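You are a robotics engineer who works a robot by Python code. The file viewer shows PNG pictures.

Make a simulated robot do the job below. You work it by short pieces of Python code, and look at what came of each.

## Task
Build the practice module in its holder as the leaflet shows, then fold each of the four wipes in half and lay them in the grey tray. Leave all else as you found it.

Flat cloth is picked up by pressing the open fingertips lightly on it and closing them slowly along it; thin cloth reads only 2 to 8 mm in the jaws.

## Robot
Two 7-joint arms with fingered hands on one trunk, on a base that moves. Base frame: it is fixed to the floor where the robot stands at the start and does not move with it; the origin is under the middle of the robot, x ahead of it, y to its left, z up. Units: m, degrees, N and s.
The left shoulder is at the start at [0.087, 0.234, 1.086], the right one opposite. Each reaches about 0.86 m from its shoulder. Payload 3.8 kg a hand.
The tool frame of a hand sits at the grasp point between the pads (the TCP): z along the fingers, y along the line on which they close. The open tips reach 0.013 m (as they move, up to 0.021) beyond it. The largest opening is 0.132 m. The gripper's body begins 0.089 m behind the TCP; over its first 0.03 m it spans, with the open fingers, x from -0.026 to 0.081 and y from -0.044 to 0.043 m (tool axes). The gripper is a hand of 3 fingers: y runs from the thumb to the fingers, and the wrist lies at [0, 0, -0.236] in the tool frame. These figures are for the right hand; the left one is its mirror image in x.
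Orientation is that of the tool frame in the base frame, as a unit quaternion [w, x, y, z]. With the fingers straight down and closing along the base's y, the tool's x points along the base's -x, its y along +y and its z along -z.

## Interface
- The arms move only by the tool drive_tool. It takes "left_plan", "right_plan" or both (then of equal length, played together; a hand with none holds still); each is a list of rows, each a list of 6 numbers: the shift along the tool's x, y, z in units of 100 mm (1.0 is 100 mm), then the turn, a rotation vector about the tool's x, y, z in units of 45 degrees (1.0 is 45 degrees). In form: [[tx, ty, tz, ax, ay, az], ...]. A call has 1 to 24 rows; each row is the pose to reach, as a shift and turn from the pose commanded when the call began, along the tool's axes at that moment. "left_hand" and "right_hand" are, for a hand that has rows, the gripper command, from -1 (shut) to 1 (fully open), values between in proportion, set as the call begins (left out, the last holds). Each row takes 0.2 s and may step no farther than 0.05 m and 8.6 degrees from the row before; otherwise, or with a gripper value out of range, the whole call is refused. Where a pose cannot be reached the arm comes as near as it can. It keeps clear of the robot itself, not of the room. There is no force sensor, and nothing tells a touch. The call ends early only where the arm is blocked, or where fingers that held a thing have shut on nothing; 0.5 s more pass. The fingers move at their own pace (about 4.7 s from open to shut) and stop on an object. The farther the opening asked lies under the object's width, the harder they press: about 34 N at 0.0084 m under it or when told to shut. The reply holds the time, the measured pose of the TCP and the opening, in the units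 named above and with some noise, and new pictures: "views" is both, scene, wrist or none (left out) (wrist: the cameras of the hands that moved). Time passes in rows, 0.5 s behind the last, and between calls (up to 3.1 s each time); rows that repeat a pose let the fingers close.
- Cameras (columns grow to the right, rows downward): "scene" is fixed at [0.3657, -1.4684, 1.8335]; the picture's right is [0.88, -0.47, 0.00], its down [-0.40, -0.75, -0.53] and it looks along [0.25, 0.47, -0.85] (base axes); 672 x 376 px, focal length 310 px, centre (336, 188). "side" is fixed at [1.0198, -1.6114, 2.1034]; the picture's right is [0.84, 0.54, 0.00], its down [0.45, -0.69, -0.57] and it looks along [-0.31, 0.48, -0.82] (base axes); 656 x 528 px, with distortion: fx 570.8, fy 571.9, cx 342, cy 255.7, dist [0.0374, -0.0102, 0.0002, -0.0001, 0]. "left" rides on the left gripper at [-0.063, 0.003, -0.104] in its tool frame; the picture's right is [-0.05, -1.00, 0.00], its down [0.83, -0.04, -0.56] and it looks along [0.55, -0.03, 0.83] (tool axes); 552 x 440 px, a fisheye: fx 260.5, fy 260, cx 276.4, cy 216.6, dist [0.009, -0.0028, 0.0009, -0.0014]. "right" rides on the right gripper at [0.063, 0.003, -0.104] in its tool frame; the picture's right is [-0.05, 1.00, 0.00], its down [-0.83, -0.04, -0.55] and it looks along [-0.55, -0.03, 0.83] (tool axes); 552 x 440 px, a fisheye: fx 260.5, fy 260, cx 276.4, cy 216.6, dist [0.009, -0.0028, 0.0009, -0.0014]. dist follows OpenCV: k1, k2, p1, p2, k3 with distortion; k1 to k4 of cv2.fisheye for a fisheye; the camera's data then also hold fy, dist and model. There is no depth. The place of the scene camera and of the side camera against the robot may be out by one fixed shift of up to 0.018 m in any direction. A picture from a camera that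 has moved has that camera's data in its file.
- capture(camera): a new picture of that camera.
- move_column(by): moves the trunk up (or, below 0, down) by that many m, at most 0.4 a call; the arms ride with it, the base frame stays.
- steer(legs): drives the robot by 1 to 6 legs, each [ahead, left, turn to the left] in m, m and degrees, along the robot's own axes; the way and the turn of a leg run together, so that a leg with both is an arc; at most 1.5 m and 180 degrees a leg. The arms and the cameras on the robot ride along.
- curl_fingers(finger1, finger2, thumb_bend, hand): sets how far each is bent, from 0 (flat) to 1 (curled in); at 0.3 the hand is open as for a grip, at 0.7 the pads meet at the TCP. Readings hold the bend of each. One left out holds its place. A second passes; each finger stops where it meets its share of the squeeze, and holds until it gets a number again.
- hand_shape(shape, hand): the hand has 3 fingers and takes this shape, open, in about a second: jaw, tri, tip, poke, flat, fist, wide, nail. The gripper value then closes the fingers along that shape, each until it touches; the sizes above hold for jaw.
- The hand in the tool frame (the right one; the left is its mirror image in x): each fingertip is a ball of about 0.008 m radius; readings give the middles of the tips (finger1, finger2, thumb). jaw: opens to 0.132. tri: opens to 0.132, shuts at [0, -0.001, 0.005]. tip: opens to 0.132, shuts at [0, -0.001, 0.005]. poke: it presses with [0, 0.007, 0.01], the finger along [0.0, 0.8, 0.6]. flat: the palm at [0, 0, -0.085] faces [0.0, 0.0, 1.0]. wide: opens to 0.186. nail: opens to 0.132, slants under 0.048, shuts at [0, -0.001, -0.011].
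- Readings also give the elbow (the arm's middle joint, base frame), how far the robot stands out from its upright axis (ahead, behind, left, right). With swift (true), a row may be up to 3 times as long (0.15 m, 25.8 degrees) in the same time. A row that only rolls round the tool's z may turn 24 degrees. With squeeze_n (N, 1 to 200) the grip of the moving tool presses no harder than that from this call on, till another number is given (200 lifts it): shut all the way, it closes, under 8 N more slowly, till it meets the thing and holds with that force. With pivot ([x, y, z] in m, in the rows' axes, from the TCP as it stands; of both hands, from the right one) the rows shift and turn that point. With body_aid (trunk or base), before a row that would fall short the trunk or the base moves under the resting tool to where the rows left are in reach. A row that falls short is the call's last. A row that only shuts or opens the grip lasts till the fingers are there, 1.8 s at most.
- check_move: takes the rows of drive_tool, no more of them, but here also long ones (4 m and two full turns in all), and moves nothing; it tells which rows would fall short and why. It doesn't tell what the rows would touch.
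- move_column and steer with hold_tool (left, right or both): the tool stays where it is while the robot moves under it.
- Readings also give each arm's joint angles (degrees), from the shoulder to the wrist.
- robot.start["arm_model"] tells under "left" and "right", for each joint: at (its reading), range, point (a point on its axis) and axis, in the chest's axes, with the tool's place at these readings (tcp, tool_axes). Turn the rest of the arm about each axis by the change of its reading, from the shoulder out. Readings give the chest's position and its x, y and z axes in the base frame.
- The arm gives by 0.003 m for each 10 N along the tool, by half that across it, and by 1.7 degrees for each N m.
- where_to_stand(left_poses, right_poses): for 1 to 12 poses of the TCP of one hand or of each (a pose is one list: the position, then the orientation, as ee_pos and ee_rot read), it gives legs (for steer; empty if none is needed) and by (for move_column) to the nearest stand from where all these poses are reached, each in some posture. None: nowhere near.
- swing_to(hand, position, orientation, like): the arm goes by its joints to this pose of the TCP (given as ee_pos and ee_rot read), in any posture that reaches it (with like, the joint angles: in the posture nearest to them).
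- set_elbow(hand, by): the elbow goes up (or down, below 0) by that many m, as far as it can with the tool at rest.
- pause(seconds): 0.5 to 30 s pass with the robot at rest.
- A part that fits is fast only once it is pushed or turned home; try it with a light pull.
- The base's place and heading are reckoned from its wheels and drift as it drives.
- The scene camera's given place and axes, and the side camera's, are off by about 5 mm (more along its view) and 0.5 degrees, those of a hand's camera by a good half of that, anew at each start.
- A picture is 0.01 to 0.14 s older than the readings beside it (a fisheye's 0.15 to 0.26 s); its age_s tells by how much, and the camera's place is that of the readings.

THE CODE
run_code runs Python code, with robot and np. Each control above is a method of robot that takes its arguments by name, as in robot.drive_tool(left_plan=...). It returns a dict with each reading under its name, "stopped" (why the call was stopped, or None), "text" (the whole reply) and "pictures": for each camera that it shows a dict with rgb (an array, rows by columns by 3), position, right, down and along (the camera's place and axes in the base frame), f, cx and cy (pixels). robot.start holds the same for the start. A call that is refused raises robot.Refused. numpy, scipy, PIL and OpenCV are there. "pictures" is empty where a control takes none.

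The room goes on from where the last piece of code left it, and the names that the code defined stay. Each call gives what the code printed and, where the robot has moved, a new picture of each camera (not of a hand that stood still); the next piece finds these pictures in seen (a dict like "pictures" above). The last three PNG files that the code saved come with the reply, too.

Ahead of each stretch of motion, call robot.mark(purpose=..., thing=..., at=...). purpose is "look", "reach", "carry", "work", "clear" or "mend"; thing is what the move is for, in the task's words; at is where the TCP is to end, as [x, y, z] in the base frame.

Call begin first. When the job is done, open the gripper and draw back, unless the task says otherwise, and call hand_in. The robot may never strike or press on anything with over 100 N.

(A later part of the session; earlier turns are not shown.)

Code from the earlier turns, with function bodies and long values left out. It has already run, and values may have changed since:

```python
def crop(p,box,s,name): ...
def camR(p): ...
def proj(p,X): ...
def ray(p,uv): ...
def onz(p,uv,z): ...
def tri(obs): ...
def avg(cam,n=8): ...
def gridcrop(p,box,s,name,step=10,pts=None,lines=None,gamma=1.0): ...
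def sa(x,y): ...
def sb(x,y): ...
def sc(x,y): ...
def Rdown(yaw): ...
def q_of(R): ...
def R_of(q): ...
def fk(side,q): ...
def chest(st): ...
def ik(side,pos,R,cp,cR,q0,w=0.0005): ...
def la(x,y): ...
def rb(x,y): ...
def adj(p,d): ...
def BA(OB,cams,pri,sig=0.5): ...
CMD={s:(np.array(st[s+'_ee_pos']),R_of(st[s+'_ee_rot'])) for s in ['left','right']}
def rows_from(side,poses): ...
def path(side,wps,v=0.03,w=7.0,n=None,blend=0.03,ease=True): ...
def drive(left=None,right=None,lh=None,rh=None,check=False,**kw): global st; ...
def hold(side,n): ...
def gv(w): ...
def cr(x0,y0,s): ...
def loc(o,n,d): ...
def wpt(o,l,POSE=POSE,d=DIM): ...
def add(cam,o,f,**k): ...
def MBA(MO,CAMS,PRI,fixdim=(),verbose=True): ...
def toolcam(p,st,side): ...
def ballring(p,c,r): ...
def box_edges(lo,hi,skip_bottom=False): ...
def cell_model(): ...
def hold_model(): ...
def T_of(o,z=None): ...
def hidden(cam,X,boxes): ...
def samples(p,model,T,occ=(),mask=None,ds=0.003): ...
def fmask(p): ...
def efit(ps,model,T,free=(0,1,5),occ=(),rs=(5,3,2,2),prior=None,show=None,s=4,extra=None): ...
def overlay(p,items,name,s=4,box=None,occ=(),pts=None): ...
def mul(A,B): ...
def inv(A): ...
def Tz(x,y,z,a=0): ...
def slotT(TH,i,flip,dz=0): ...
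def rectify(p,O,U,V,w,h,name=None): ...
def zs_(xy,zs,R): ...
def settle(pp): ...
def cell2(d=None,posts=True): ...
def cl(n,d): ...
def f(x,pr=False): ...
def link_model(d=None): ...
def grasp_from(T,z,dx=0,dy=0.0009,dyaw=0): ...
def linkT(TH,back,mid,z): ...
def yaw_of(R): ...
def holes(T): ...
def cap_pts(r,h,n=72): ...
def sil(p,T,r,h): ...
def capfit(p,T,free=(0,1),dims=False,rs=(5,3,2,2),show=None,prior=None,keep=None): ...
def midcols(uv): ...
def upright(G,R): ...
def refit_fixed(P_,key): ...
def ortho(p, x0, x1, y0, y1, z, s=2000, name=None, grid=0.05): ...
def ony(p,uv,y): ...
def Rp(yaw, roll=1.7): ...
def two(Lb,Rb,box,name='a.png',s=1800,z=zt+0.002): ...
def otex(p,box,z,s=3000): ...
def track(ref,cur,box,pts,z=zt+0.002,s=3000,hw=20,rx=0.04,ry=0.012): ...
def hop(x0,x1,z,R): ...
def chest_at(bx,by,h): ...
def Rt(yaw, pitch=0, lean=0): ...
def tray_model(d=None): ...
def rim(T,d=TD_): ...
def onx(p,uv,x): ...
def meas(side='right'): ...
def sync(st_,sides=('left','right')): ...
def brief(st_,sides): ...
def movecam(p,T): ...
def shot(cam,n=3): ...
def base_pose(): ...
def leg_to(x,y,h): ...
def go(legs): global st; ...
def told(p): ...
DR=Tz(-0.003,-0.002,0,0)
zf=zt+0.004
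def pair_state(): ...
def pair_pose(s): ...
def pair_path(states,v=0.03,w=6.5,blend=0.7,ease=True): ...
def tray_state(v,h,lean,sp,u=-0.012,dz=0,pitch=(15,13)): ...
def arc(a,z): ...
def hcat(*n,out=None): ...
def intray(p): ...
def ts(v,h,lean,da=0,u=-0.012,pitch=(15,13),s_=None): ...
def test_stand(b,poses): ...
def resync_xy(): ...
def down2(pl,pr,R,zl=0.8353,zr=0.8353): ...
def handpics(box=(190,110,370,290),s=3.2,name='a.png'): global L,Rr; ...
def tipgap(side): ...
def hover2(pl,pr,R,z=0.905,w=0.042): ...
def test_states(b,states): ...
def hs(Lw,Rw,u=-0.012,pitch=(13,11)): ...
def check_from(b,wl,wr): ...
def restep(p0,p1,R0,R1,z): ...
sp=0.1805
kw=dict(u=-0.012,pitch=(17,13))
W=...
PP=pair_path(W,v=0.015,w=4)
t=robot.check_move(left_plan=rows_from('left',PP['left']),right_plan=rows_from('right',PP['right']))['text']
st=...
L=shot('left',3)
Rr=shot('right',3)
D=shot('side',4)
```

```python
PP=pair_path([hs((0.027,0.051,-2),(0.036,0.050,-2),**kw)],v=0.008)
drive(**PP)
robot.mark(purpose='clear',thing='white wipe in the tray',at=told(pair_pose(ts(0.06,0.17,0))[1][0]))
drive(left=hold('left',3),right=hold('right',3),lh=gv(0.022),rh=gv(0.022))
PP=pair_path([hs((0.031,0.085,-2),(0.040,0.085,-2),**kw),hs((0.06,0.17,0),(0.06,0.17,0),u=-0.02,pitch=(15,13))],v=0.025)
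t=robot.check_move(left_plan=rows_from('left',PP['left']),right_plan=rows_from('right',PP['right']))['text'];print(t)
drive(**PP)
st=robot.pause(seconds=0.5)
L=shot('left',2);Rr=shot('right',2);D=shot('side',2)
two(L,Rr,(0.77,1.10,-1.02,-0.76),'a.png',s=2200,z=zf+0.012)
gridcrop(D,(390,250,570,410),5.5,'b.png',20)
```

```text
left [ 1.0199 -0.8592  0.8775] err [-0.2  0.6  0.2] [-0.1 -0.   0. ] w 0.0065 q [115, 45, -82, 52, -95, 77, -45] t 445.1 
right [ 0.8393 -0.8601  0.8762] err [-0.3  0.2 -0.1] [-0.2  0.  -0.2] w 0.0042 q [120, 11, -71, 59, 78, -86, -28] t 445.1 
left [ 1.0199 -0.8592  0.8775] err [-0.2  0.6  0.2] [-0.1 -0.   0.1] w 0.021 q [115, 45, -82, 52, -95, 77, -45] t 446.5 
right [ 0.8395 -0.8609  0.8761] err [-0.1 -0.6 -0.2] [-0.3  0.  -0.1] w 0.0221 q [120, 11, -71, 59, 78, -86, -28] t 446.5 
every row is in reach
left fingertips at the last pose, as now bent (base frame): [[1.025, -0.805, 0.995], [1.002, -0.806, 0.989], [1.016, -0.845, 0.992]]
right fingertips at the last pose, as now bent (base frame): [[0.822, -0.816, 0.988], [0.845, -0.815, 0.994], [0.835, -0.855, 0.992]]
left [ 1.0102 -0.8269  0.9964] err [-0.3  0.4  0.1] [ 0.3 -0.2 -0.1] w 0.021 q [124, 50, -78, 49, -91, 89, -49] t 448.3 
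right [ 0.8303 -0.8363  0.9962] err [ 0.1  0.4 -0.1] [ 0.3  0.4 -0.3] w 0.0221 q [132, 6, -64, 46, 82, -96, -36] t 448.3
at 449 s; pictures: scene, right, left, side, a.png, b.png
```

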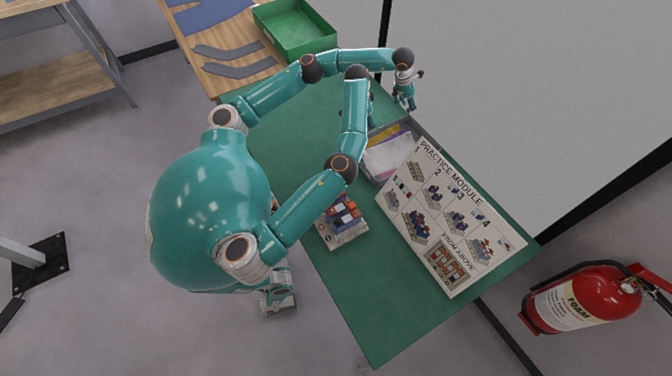

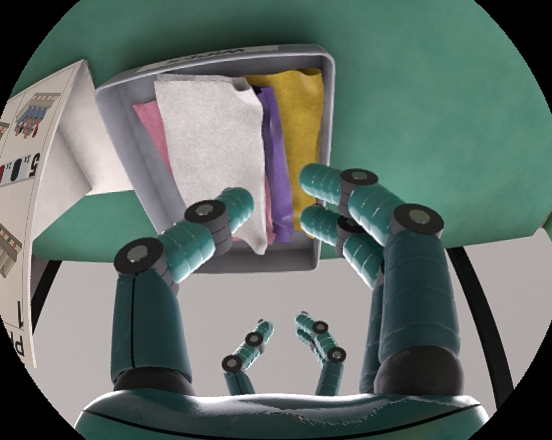

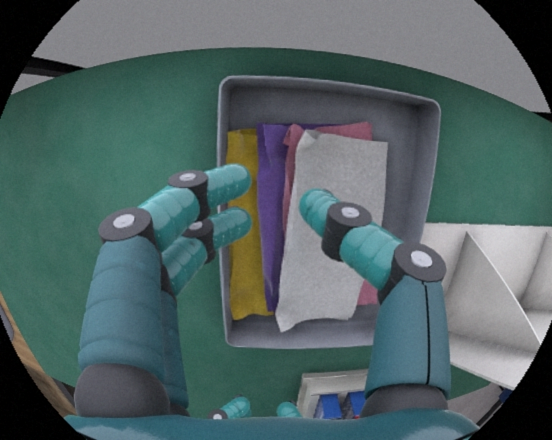

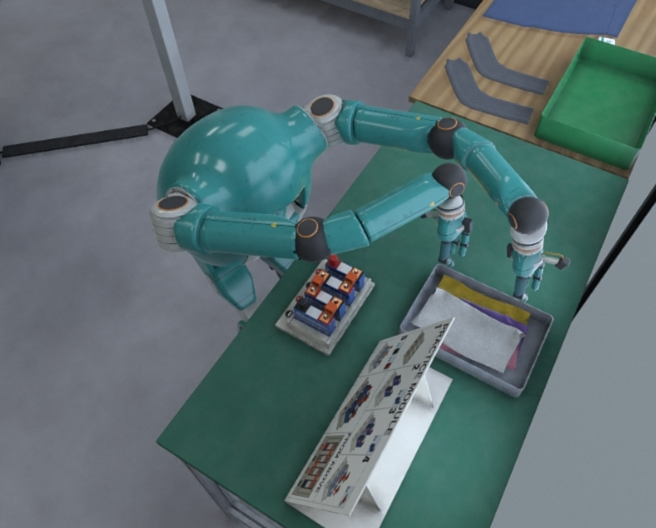

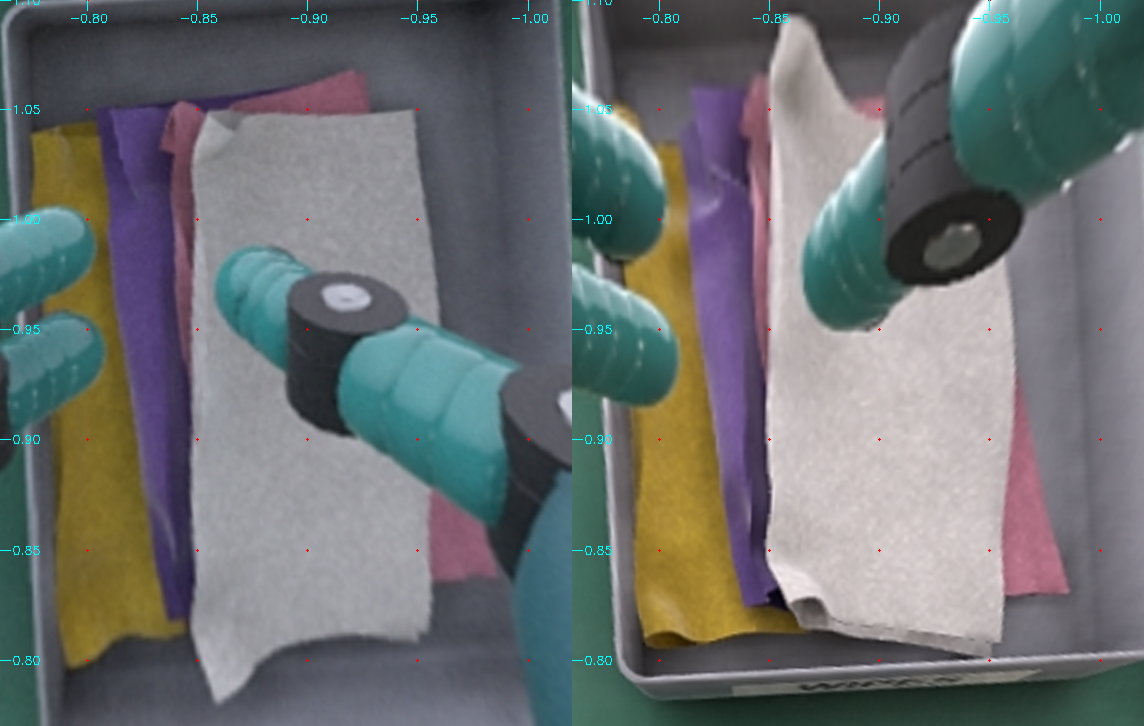

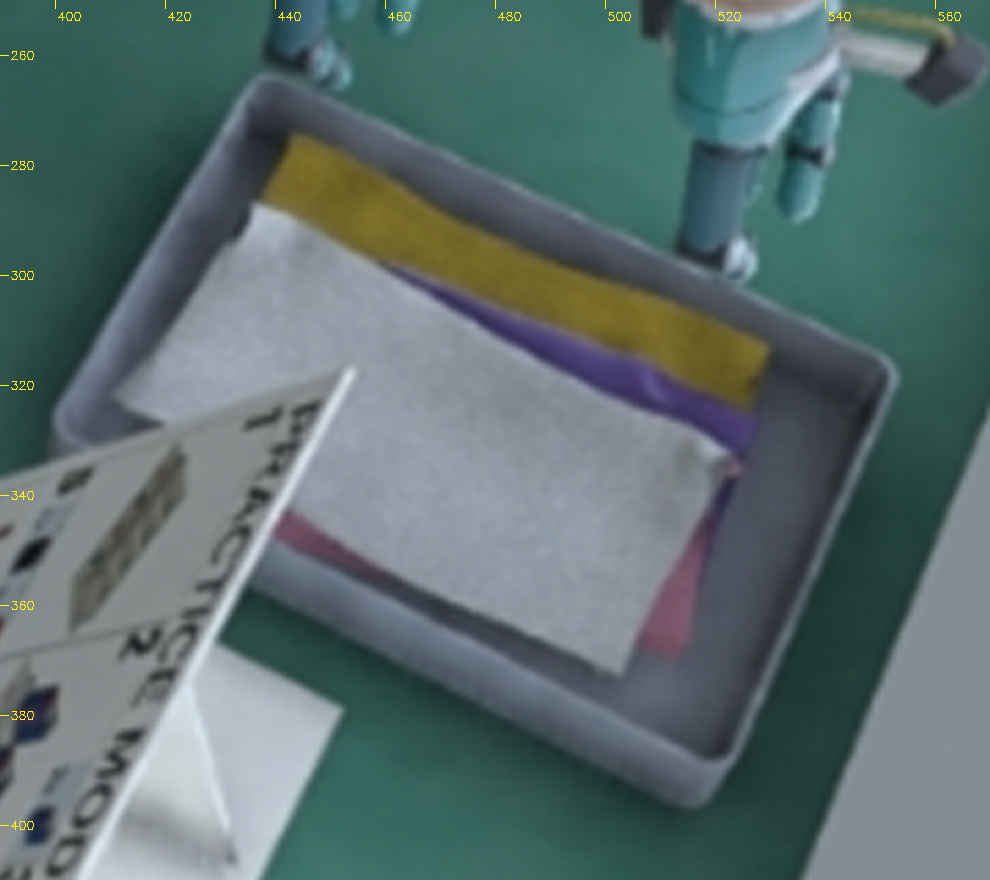

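```python
L=shot('left',4);Rr=shot('right',4);D=shot('side',5)
gridcrop(L,(250,110,400,200),7,'a.png',10,gamma=1.0)
gridcrop(Rr,(140,55,330,270),4.5,'b.png',10,gamma=1.3)
for nm,obs in [('far crease',[(L,(305,131)),(Rr,(260,254)),(D,(521,333))]),('near crease',[(Rr,(241,82)),(L,(283,332)),(D,(436,287))]),('far corner',[(L,(388,142)),(D,(503,372.5))])]:
    X,r=tri(obs);print(nm,np.round(X,3),'tray',np.round(intray(X),3),r)
```

```text
far crease [ 1.047 -0.856  0.868] tray [0.105 0.029 0.045] [array([5. , 0.4]), array([ 1.9, -1.4]), array([ 0.7, -0.7])]
near crease [ 0.813 -0.86   0.871] tray [-0.128  0.038  0.049] [array([4.9, 4.1]), array([ 2.1, -0.8]), array([-1.9, -0.6])]
far corner [ 1.052 -0.954  0.827] tray [ 0.105 -0.068  0.005] [array([ 0.2, -0.9]), array([-0.5, -0.3])]
at 449 s; pictures: a.png, b.png
```

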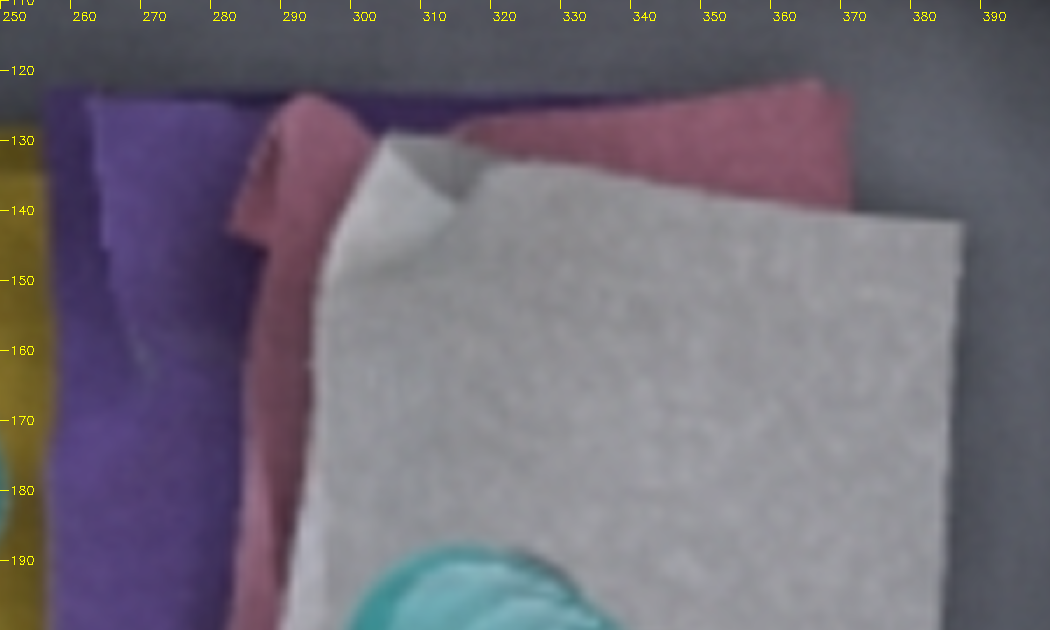

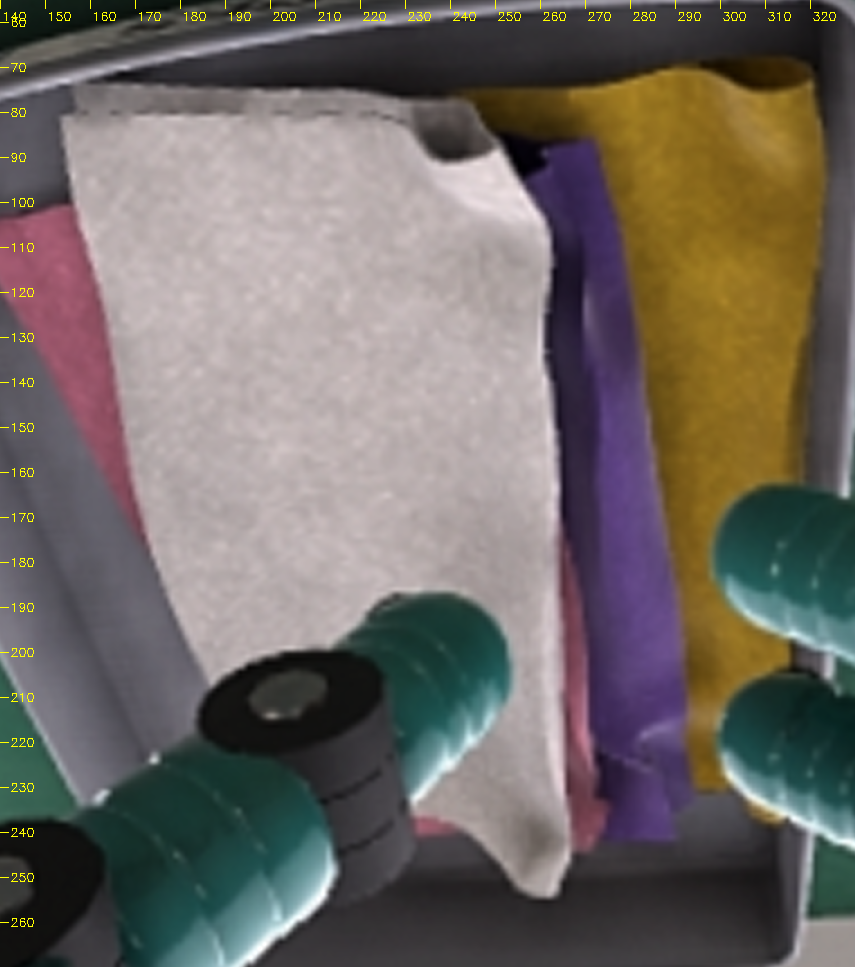

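```python
tl=[0.72,-0.60,1.08];tr=[0.60,-0.86,1.08]
robot.mark(purpose='clear',thing='hands clear of the tray and the module',at=told(tr))
a=path('left',[([0.96,-0.77,1.04],Rt(3,12)),(tl,Rt(0,5))],v=0.026);b=path('right',[([0.78,-0.83,1.045],Rt(3,10)),(tr,Rt(0,0))],n=len(a))
t=robot.check_move(left_plan=rows_from('left',a),right_plan=rows_from('right',b))['text'];print(len(a),t)
if t.startswith('every row'):
    drive(left=a,right=b,lh=1,rh=1)
    st=robot.pause(seconds=0.8);brief(st,['left','right'])
    D=shot('side',5);Rr=shot('right',3);S=shot('scene',4)
    gridcrop(D,(260,230,570,420),3.6,'a.png',0)
    gridcrop(Rr,(0,0,552,440),2,'b.png',0)
    gridcrop(S,(290,100,540,310),4.4,'c.png',0)
```

```text
17 every row is in reach
left fingertips at the last pose, as now bent (base frame): [[0.735, -0.579, 1.077], [0.711, -0.579, 1.075], [0.723, -0.618, 1.077]]
right fingertips at the last pose, as now bent (base frame): [[0.591, -0.838, 1.075], [0.615, -0.838, 1.075], [0.603, -0.877, 1.076]]
left [ 0.7202 -0.5996  1.0812] err [0.2 0.4 1.2] [ 0.2 -0.  -0.1] w 0.131 q [125, 110, -66, 112, -66, 110, -43] t 452.6 
right [ 0.6    -0.8594  1.0805] err [0.  0.6 0.5] [-0.3  0.1  0. ] w 0.1317 q [142, 23, -62, 90, 116, -103, 3] t 452.6 
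left [ 0.7204 -0.5997  1.0813] err [0.4 0.3 1.3] [0.3 0.1 0. ] w 0.131 q [125, 109, -66, 112, -66, 110, -43] t 453.4 
right [ 0.6002 -0.8593  1.0804] err [0.2 0.7 0.4] [-0.3  0.1 -0.1] w 0.1317 q [142, 23, -62, 90, 116, -103, 3] t 453.4
at 453 s; pictures: scene, right, left, side, a.png, b.png, c.png
```

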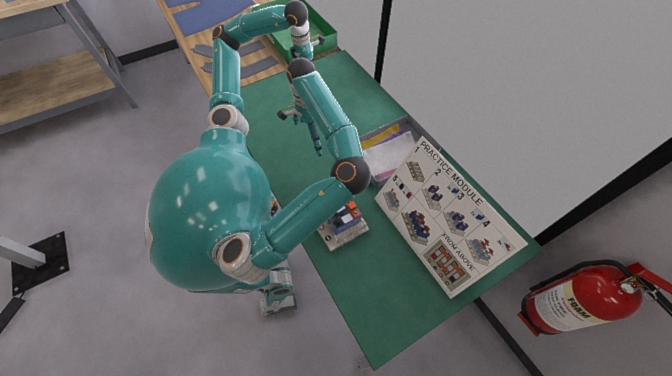

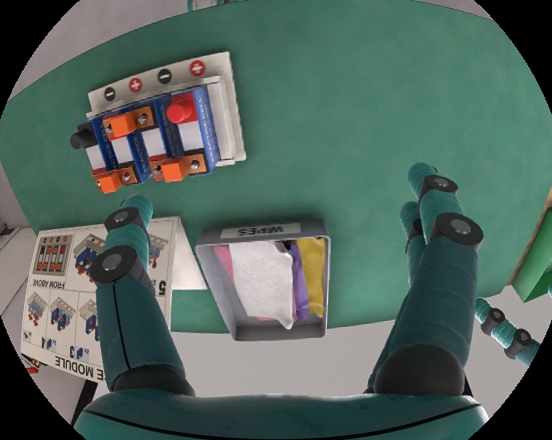

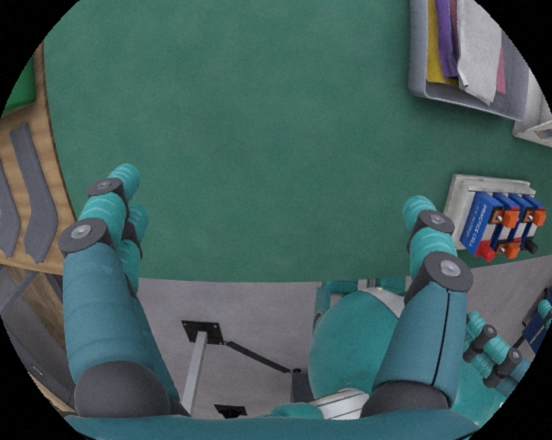

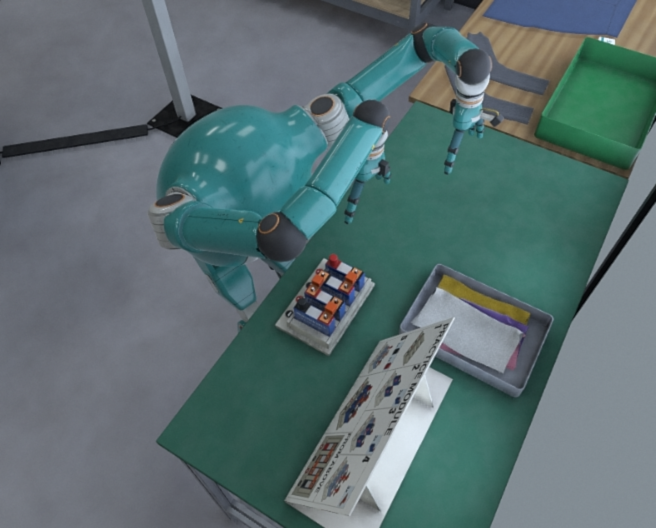

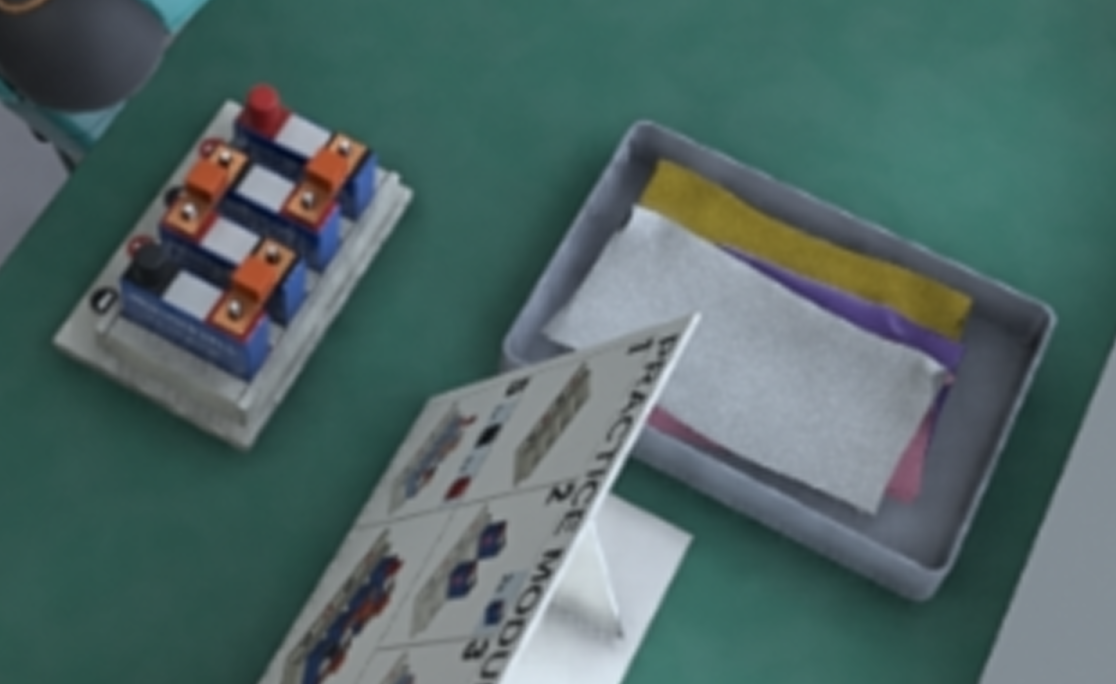

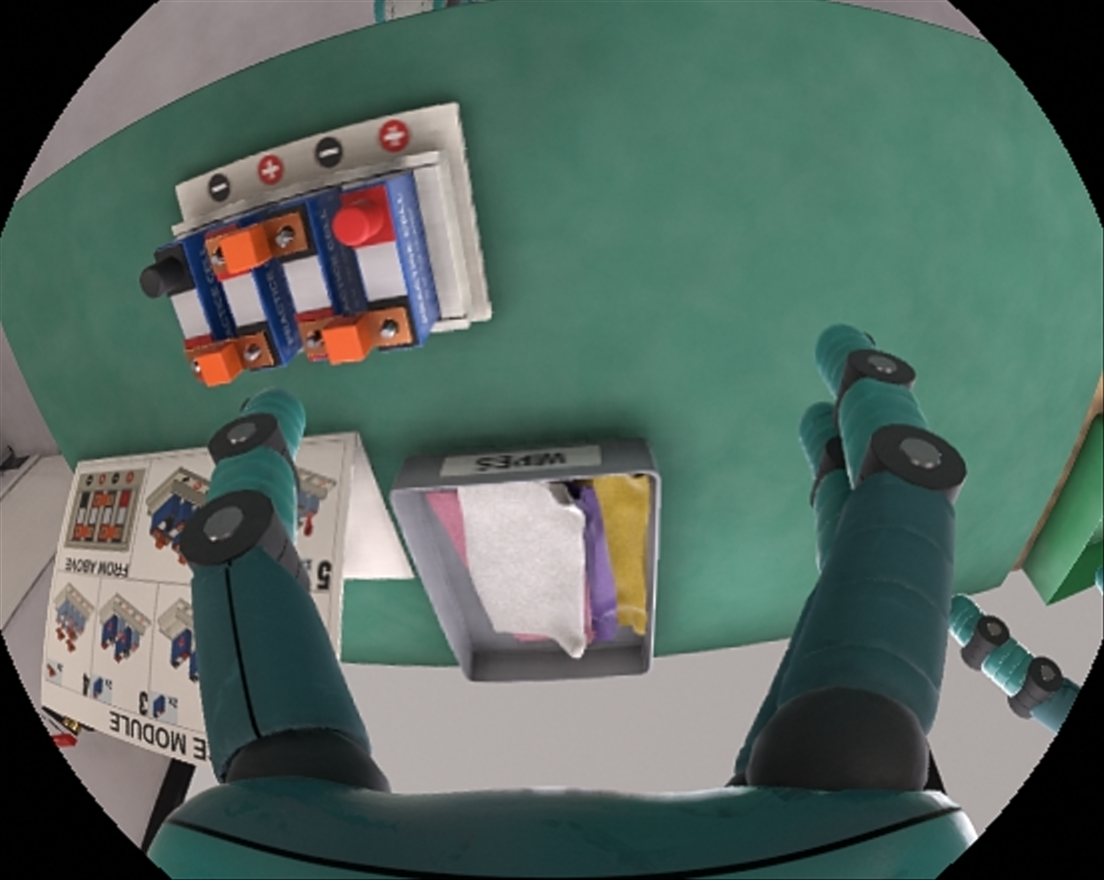

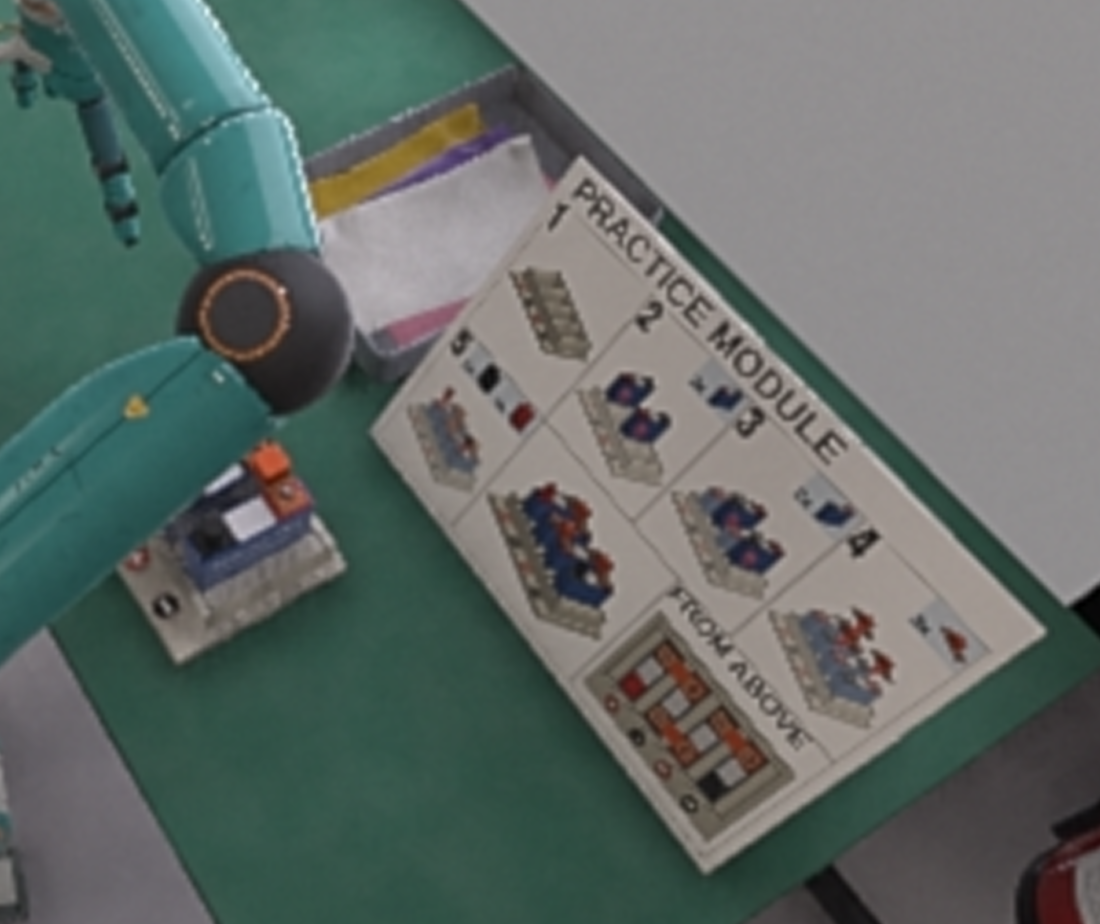

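Request:
hand_in()

```text
Handed in.
```

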